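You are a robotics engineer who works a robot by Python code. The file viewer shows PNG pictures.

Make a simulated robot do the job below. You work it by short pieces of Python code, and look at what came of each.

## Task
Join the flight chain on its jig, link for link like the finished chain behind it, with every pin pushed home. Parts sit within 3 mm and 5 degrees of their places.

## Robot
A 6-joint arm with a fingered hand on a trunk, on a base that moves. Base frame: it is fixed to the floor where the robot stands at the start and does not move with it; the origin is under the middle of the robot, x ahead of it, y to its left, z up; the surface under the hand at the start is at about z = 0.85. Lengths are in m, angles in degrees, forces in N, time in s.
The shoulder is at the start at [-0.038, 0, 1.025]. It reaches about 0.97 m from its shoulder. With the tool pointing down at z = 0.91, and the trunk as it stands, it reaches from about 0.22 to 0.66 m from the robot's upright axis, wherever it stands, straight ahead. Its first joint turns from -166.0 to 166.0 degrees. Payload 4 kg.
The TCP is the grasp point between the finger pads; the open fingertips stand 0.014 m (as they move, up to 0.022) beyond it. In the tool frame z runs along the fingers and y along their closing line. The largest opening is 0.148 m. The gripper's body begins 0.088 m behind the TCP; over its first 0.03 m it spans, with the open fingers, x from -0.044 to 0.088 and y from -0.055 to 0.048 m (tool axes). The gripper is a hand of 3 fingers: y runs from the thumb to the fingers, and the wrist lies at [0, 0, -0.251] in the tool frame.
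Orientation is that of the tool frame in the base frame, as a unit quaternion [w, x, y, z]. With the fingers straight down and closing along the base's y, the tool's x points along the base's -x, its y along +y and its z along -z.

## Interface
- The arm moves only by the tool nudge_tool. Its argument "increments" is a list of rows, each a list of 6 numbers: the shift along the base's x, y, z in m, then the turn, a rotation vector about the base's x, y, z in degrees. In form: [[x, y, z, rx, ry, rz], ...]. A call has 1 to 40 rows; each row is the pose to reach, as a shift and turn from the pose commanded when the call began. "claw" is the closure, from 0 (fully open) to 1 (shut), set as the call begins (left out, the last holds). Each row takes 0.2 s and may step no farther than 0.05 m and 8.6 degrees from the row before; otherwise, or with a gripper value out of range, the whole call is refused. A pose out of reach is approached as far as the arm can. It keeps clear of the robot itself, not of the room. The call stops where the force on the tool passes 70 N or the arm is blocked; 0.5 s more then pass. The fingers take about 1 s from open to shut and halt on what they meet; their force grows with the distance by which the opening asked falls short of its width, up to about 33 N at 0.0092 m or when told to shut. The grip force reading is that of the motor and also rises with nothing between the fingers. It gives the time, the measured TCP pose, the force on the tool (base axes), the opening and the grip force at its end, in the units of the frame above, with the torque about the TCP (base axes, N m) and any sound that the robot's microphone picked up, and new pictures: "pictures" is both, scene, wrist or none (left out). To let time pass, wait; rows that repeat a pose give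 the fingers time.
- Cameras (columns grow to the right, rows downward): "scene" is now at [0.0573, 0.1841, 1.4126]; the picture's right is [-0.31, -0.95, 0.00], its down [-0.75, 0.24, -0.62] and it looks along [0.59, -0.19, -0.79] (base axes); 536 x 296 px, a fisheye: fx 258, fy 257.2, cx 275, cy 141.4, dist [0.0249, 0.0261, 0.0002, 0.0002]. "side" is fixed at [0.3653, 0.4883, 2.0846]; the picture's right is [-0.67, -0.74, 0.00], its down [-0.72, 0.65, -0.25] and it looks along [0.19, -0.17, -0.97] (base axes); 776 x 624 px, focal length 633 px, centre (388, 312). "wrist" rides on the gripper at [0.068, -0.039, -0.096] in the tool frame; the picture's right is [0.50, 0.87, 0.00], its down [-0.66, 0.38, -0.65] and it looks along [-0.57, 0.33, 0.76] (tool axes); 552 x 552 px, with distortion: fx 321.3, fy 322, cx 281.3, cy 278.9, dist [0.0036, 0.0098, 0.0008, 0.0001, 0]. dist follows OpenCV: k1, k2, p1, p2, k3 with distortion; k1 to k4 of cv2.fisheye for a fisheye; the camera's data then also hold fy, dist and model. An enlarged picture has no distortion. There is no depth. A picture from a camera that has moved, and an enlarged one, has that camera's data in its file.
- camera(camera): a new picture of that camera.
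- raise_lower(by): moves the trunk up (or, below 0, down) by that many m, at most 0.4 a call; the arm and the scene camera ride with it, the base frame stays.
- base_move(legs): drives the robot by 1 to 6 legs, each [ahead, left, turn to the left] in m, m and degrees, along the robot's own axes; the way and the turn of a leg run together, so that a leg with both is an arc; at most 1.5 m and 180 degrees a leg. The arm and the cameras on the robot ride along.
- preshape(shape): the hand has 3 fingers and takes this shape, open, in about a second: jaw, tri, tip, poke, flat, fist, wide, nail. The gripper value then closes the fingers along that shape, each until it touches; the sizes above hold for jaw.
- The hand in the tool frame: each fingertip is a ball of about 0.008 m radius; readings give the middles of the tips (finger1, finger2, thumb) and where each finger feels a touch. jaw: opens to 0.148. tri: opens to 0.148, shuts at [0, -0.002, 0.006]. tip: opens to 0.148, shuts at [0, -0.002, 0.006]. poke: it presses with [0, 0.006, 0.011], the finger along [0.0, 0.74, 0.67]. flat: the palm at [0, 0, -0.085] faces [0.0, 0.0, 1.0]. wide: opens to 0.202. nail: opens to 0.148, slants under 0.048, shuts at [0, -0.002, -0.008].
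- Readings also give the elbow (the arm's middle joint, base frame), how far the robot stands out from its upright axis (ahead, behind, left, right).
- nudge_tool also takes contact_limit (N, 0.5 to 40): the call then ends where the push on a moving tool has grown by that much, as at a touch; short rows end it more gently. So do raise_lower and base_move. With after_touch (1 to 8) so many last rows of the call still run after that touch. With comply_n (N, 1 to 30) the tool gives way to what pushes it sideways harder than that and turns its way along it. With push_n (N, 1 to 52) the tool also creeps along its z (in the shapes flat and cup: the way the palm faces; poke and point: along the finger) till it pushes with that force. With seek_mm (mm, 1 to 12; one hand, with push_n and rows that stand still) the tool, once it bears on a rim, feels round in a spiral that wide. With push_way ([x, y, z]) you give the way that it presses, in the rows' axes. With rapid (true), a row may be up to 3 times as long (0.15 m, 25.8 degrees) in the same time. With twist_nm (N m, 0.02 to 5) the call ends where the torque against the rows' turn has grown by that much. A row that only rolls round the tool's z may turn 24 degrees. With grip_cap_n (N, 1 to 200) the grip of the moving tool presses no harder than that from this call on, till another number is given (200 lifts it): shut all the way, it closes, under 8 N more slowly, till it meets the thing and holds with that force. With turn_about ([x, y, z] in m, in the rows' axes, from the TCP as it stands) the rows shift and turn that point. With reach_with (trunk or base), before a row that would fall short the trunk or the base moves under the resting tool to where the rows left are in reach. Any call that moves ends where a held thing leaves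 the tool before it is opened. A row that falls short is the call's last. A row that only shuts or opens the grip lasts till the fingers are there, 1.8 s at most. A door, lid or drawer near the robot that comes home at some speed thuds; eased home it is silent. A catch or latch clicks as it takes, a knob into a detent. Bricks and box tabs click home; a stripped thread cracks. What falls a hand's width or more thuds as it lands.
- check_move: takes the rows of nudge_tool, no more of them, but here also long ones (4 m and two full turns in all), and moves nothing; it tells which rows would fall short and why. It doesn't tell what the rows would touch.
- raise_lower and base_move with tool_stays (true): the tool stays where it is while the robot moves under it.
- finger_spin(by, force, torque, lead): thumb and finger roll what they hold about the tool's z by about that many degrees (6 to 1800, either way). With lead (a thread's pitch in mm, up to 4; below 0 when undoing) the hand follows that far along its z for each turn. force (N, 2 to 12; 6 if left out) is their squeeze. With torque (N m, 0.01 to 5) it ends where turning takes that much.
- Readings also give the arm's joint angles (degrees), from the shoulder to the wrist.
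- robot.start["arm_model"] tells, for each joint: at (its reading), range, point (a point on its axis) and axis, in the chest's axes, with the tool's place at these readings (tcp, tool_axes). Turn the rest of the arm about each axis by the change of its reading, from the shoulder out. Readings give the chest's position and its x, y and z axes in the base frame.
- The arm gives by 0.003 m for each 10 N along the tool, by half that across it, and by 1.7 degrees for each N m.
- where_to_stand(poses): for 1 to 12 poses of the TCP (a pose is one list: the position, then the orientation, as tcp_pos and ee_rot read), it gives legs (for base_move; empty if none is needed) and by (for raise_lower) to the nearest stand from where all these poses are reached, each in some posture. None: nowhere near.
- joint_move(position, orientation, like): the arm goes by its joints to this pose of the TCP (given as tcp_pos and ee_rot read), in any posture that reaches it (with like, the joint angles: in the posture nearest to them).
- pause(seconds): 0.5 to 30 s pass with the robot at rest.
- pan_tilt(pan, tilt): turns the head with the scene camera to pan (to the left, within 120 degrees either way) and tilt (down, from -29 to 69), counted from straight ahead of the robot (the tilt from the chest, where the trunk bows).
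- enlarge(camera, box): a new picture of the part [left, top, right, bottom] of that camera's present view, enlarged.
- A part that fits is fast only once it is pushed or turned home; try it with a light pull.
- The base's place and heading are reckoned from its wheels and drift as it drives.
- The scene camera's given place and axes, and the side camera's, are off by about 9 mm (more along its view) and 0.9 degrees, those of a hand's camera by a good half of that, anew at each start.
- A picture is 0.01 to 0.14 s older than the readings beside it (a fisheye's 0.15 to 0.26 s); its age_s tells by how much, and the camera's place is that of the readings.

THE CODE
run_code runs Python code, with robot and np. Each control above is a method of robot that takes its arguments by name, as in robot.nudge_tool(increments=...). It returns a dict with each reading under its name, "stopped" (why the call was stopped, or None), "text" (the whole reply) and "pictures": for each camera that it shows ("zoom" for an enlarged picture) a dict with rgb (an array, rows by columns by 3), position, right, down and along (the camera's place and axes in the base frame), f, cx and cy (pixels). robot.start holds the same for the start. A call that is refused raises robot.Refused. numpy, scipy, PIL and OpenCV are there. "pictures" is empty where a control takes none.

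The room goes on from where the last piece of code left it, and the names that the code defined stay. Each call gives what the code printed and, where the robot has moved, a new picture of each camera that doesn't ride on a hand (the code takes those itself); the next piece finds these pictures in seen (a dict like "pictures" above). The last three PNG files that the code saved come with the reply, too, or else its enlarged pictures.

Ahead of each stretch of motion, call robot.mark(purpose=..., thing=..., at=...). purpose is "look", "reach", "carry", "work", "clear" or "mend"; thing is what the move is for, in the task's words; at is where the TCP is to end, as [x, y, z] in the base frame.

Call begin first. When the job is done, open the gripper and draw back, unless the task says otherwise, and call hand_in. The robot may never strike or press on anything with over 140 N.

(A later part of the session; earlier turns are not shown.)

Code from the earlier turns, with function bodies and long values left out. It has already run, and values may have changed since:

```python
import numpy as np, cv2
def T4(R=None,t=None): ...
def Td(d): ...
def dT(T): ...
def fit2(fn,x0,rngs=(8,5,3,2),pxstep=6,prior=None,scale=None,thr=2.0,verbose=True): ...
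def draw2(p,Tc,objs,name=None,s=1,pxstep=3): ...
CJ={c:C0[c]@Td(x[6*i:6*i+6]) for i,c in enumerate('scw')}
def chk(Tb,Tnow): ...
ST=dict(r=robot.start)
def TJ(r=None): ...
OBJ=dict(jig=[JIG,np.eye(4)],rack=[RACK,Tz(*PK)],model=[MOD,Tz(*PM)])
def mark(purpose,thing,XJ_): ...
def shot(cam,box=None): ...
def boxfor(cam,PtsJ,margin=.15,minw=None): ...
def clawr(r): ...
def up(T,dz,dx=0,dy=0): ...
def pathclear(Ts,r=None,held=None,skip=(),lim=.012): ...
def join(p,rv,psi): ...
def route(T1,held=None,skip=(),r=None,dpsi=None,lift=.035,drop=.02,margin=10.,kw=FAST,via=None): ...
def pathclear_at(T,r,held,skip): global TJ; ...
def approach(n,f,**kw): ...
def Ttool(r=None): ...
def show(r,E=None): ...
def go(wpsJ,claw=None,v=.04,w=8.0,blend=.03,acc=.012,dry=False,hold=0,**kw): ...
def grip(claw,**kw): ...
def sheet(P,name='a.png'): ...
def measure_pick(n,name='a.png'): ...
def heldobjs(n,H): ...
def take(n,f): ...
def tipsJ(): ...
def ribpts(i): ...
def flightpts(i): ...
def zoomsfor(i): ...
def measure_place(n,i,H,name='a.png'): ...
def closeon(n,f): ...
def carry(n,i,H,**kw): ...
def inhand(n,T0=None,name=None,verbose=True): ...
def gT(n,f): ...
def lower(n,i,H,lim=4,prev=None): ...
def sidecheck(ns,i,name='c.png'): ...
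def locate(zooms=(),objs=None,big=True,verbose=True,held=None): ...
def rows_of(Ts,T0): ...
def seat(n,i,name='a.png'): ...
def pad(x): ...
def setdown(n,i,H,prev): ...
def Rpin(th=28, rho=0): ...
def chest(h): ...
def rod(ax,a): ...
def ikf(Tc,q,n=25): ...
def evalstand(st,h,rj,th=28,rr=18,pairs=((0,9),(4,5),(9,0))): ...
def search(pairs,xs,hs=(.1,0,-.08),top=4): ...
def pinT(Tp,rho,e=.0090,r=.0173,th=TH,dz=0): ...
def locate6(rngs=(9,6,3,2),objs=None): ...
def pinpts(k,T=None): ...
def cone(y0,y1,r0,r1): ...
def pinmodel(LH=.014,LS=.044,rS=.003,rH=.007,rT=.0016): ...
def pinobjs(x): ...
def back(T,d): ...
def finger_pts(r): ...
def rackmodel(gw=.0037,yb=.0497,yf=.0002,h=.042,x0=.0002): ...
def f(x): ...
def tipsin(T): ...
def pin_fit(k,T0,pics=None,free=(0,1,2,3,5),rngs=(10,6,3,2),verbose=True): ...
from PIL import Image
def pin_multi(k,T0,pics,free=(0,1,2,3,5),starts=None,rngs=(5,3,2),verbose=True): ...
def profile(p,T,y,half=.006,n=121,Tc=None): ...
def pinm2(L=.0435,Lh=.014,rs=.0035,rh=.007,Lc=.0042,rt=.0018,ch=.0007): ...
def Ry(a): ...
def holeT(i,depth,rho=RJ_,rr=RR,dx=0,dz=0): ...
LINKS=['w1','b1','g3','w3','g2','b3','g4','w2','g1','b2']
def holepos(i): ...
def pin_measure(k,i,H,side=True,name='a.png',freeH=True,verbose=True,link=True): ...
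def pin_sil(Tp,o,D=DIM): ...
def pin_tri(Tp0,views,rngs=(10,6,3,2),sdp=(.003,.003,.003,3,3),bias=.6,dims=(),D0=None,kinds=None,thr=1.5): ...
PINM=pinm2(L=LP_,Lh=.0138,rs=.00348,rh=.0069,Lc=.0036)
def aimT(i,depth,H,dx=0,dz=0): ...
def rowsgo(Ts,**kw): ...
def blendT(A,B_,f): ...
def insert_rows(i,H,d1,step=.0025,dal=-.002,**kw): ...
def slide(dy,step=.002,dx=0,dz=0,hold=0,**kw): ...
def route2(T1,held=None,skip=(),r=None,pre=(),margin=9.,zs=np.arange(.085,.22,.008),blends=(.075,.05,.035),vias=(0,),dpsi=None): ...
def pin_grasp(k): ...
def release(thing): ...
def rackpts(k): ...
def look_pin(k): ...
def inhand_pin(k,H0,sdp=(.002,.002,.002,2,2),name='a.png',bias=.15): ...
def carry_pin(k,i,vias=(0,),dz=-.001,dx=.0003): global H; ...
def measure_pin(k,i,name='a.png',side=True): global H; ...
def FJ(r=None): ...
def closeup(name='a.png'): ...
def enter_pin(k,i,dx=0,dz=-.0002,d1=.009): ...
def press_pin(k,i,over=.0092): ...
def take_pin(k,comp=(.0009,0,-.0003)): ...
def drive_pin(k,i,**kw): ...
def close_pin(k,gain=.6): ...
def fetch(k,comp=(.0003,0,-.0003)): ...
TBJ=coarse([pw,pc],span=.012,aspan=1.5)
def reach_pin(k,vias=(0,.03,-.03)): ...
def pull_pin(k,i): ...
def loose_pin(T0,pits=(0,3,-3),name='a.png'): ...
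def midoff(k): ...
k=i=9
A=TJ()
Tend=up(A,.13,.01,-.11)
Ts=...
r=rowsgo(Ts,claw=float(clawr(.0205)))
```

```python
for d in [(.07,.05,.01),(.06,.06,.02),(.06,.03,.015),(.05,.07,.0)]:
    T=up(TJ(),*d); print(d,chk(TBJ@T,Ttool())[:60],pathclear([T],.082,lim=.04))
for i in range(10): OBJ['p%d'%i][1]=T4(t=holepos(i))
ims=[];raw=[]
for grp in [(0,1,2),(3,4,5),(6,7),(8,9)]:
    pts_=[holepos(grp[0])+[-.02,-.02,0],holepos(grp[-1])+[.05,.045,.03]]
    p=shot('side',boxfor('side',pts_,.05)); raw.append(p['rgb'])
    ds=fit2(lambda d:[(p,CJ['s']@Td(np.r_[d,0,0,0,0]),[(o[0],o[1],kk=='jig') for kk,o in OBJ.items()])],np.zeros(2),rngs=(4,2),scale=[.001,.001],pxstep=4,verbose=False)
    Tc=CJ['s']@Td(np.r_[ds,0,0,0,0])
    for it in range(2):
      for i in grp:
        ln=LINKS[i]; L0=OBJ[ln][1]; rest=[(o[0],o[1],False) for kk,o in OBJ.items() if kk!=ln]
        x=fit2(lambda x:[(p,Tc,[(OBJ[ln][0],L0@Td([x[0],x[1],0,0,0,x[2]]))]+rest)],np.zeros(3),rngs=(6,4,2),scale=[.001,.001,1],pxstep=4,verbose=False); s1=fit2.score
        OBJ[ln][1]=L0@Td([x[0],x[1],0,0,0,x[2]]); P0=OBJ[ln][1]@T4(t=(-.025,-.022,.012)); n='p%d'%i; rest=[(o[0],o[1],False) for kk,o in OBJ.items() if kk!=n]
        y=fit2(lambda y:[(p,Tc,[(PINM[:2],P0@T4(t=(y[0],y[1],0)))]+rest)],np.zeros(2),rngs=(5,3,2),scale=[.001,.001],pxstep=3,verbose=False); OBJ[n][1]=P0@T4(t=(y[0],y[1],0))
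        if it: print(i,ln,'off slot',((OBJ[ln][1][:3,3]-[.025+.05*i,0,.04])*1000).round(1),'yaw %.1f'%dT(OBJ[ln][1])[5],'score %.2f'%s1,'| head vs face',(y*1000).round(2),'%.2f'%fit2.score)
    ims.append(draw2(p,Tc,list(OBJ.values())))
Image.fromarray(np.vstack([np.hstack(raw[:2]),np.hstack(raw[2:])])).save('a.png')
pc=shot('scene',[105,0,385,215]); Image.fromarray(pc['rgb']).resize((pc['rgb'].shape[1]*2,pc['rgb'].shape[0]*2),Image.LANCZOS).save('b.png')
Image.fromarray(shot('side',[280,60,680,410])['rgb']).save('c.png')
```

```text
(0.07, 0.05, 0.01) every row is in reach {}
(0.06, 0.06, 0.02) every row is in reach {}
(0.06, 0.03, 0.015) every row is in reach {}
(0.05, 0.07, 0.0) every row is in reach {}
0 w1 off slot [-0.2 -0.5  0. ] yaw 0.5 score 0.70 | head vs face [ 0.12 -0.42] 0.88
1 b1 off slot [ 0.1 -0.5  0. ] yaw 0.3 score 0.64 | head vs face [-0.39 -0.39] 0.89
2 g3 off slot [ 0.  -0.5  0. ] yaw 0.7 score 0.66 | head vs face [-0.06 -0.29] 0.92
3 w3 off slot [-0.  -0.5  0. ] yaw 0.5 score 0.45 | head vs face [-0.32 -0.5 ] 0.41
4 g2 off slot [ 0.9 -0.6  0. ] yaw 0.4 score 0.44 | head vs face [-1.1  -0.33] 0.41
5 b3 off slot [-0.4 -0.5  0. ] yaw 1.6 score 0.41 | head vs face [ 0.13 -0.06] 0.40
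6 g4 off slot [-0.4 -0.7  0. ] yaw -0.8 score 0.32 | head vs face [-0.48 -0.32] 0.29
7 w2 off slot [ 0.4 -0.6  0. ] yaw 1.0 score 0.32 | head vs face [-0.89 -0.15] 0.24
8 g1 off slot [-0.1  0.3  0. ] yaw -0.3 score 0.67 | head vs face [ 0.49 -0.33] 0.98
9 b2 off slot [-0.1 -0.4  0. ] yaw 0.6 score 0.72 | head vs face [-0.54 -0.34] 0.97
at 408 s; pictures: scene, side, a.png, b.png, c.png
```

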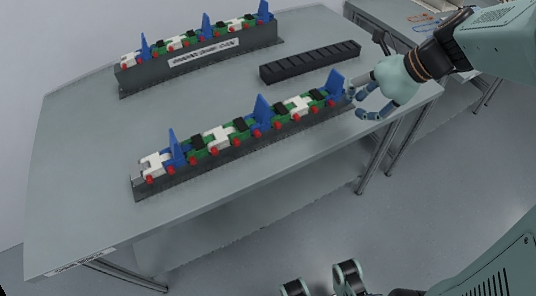

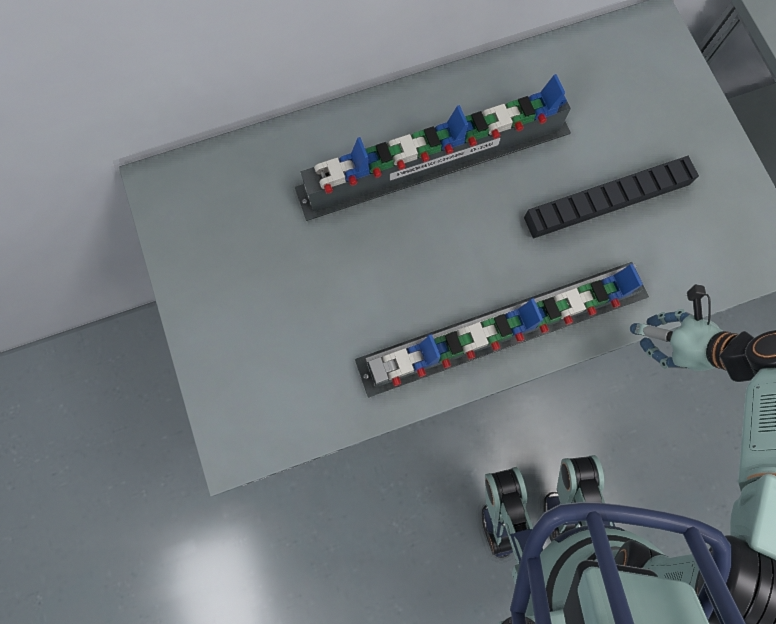

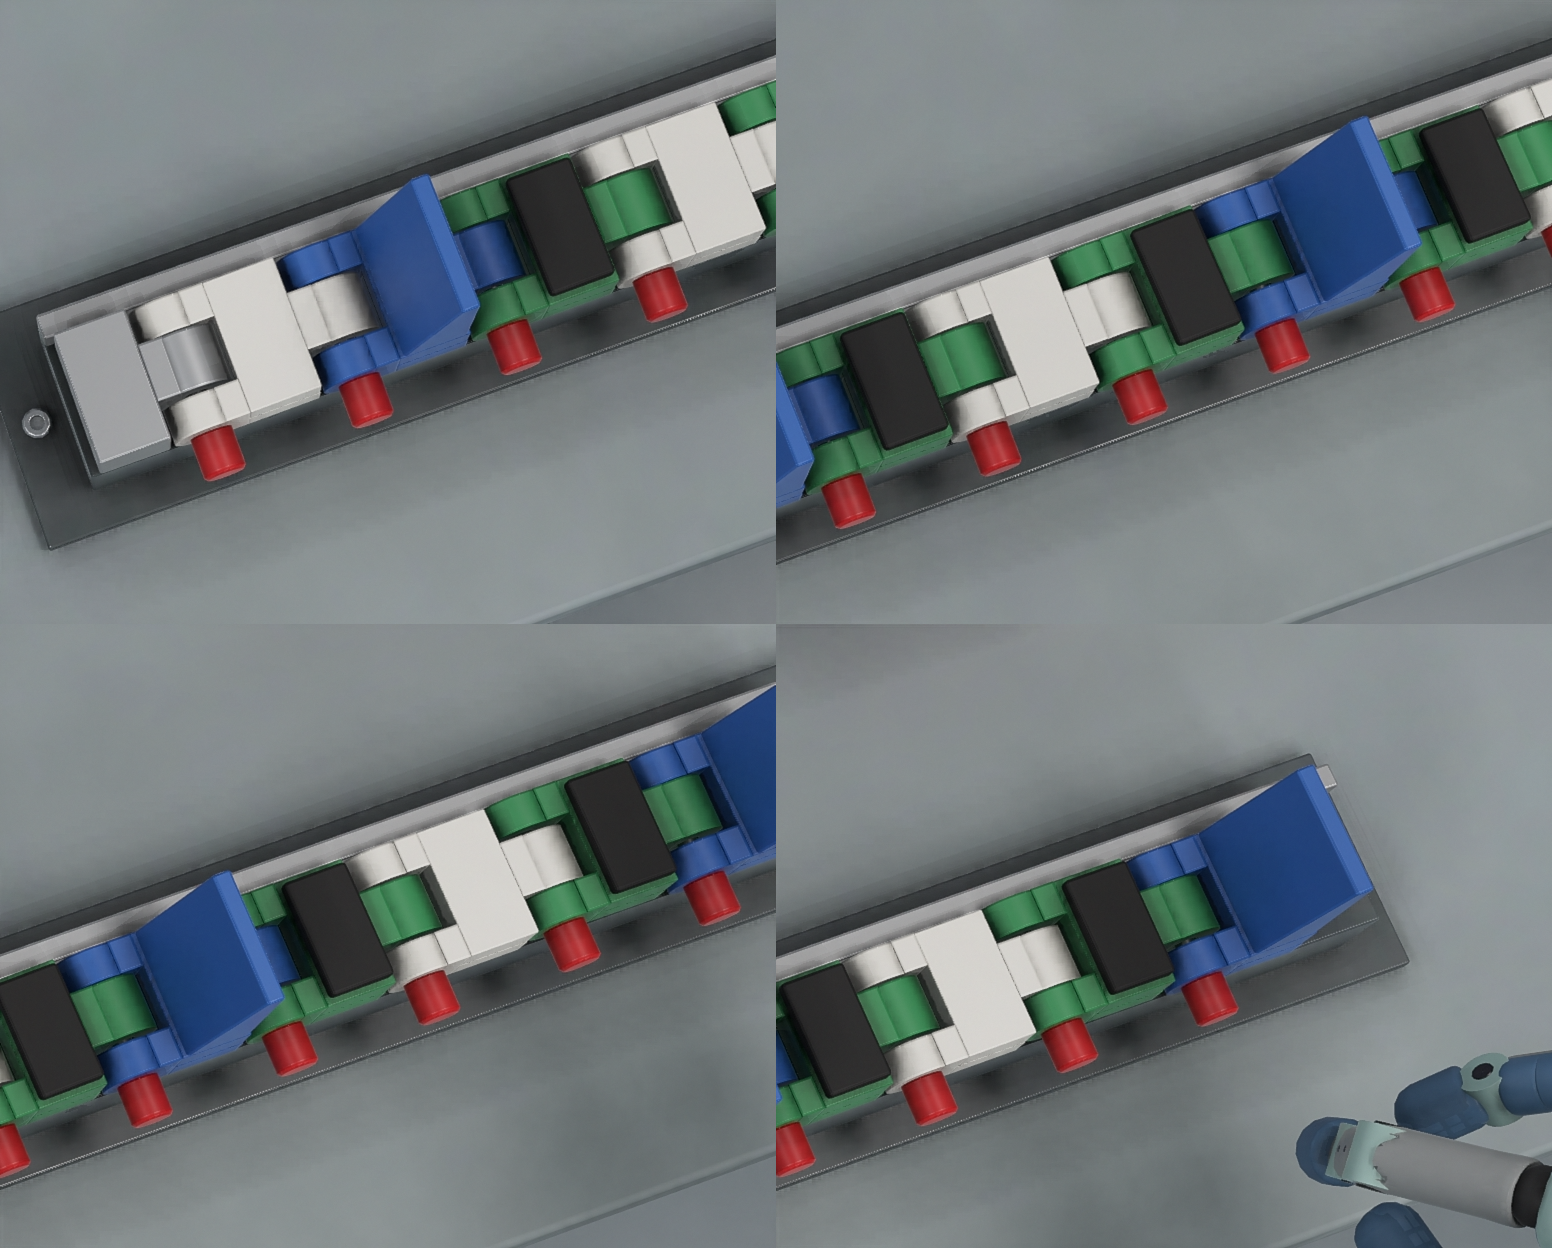

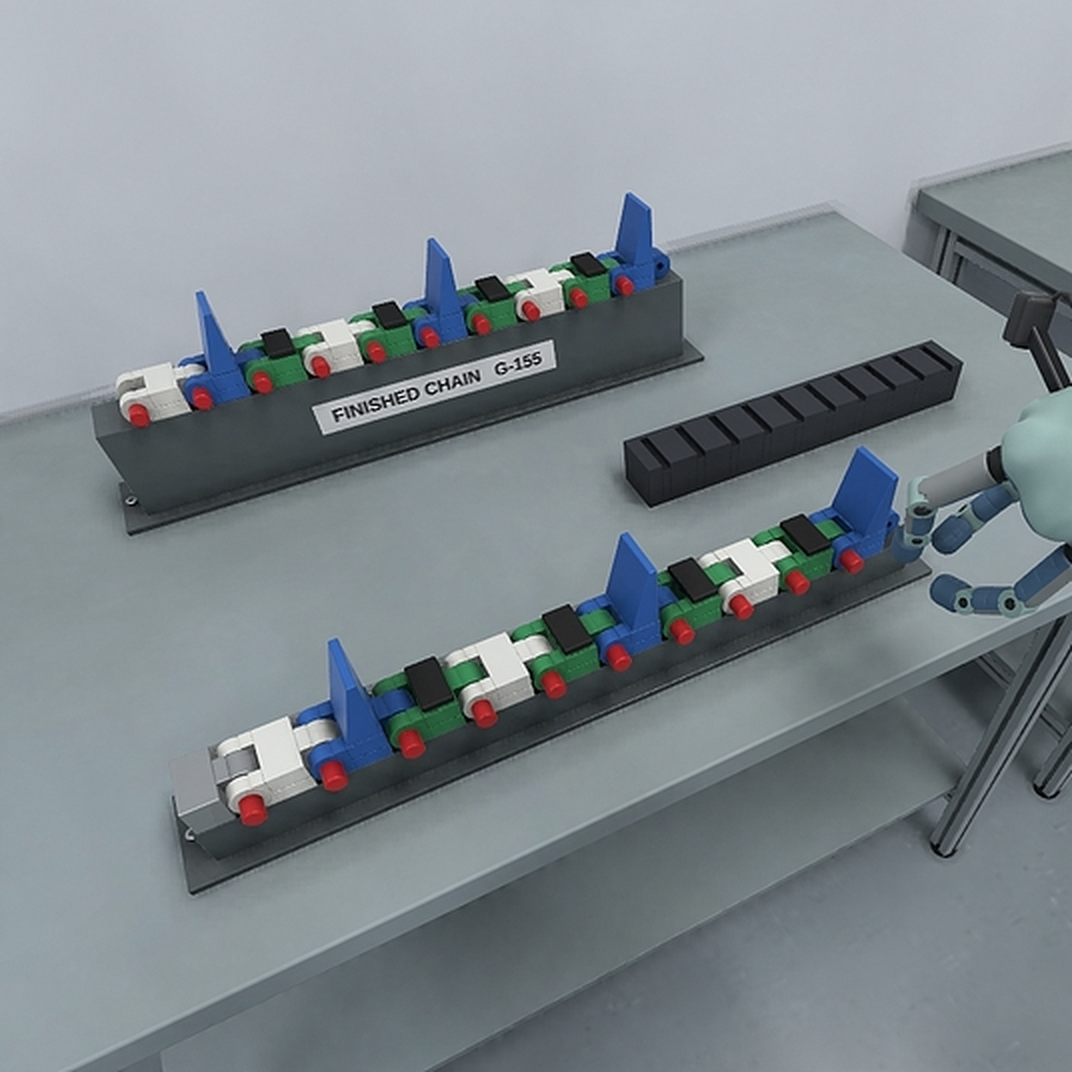

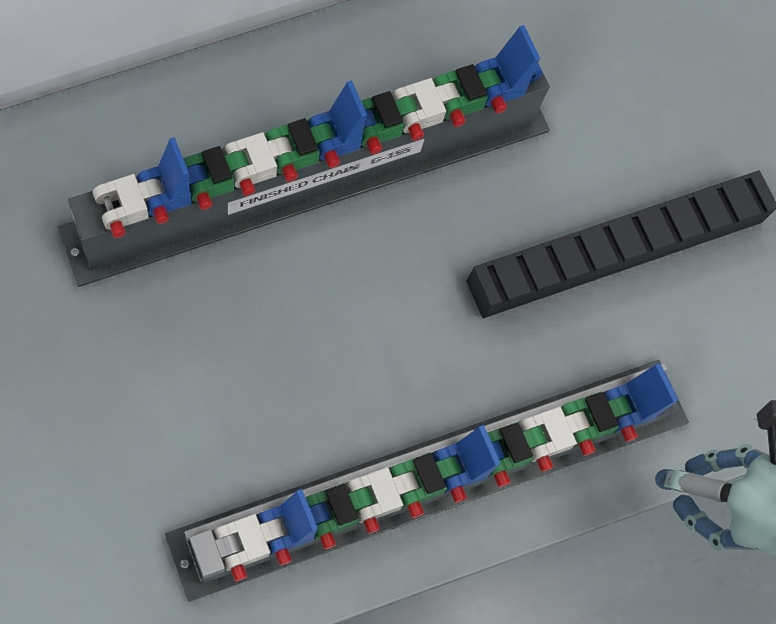

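```python
Tc=CJ['s']@Td([.0001,.0001,0,0,0,0])
for i in range(10):
    ln=LINKS[i]; n='p%d'%i; p=shot('side',boxfor('side',[[.05*i+.02,-.005,.052]],minw=105)); best=None
    for sx in (0,):
        L0=T4(t=(.025+.05*i+sx,-.0004,.04)); OBJ[ln][1]=L0; rest=[(o[0],o[1],False) for kk,o in OBJ.items() if kk!=ln]
        x=fit2(lambda x:[(p,Tc,[(OBJ[ln][0],L0@Td([x[0],x[1],0,0,0,x[2]]))]+rest)],np.zeros(3),rngs=(5,3,2),scale=[.001,.001,1],pxstep=4,verbose=False); s1=fit2.score
    OBJ[ln][1]=L0@Td([x[0],x[1],0,0,0,x[2]]); P0=OBJ[ln][1]@T4(t=(-.025,-.022,.012)); rest=[(o[0],o[1],False) for kk,o in OBJ.items() if kk!=n]
    y=fit2(lambda y:[(p,Tc,[(PINM[:2],P0@T4(t=(y[0],y[1],0)))]+rest)],np.zeros(2),rngs=(5,3,2),scale=[.001,.001],pxstep=3,verbose=False); OBJ[n][1]=P0@T4(t=(y[0],y[1],0))
    print(i,ln,'off slot',((OBJ[ln][1][:3,3]-[.025+.05*i,0,.04])*1000).round(1),'yaw %.1f'%dT(OBJ[ln][1])[5],'score %.2f'%s1,'| head vs face',(y*1000).round(2),'%.2f'%fit2.score)
Tend=up(TJ(),.07,.05,.01)
mark('clear','the joined chain',Tend[:3,3]); r=go([Tend],claw=0.0,v=.025,acc=.012)
```

```text
0 w1 off slot [-0.2 -0.5  0. ] yaw 0.5 score 0.71 | head vs face [ 0.14 -0.41] 0.88
1 b1 off slot [ 0.1 -0.5  0. ] yaw 0.4 score 0.66 | head vs face [-0.39 -0.39] 0.95
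2 g3 off slot [-0.  -0.5  0. ] yaw 0.6 score 0.69 | head vs face [-0.06 -0.27] 0.86
3 w3 off slot [ 0.3 -0.6  0. ] yaw 0.1 score 0.69 | head vs face [-0.12 -0.3 ] 0.94
4 g2 off slot [ 0.2 -0.3  0. ] yaw 1.0 score 0.69 | head vs face [-0.1  -0.33] 0.94
5 b3 off slot [ 0.5 -0.5  0. ] yaw 0.1 score 0.66 | head vs face [-0.61 -0.41] 0.92
6 g4 off slot [ 0.6 -0.6  0. ] yaw 0.5 score 0.70 | head vs face [-0.19 -0.23] 0.95
7 w2 off slot [ 0.8 -0.6  0. ] yaw 0.2 score 0.70 | head vs face [-0.24 -0.26] 0.95
8 g1 off slot [0.6 0.2 0. ] yaw -0.4 score 0.69 | head vs face [ 0.59 -0.35] 0.90
9 b2 off slot [ 0.7 -0.5  0. ] yaw 0.6 score 0.72 | head vs face [-0.57 -0.33] 0.97
t 409.3 stop:  | read [499.9 -95.2 192.1] F_J [-0.6  0.5  0.6] w 0.1466 gf 0.1 r [82.  82.2 79.9] q [41, -7, 0, 103, 42, 72, 59] {}
at 409 s; pictures: scene, side, 1224_zoom.png, 1225_zoom.png, 1226_zoom.png
```

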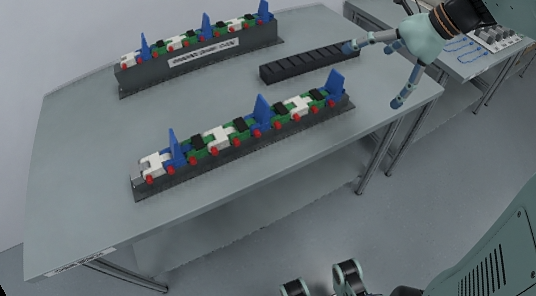

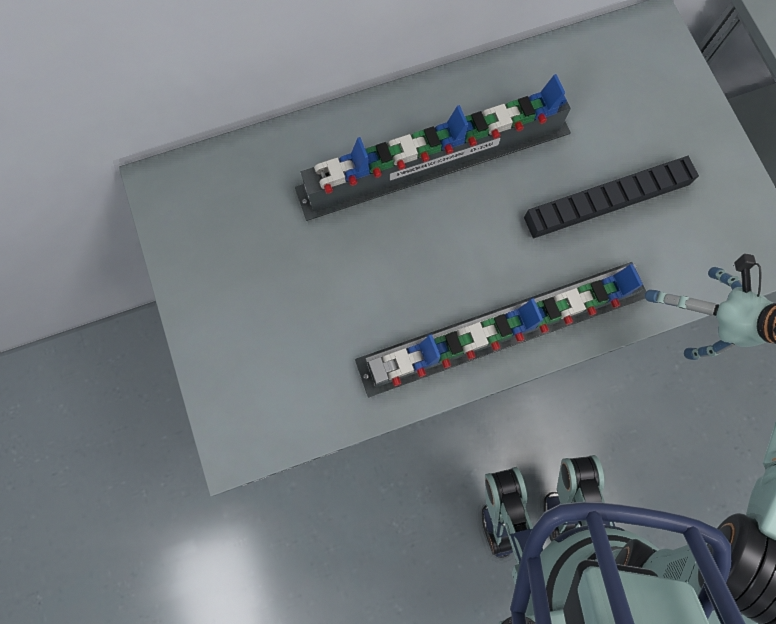

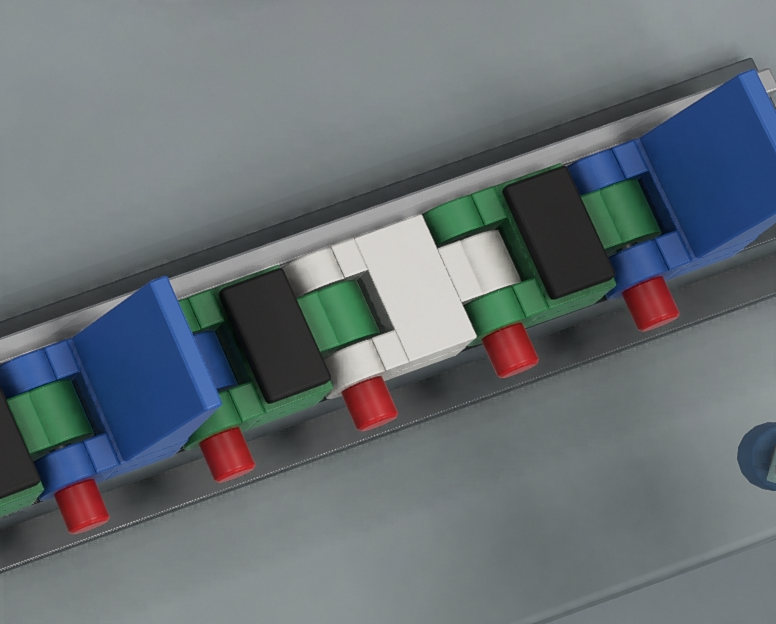

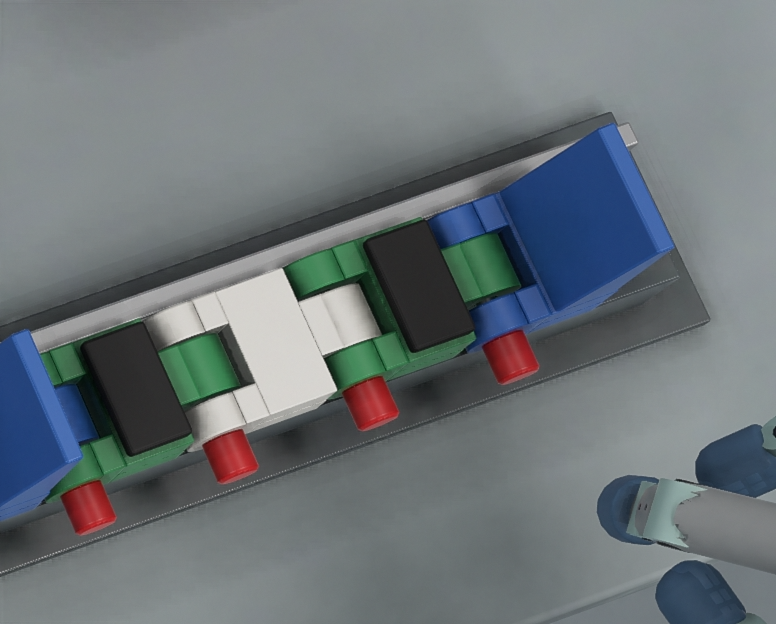

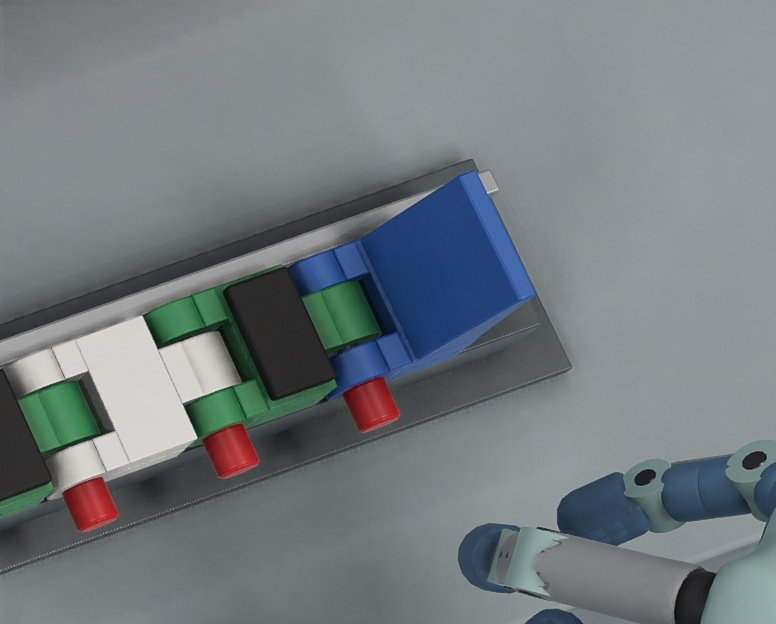

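Request:
hand_in()

```text
Handed in.
```

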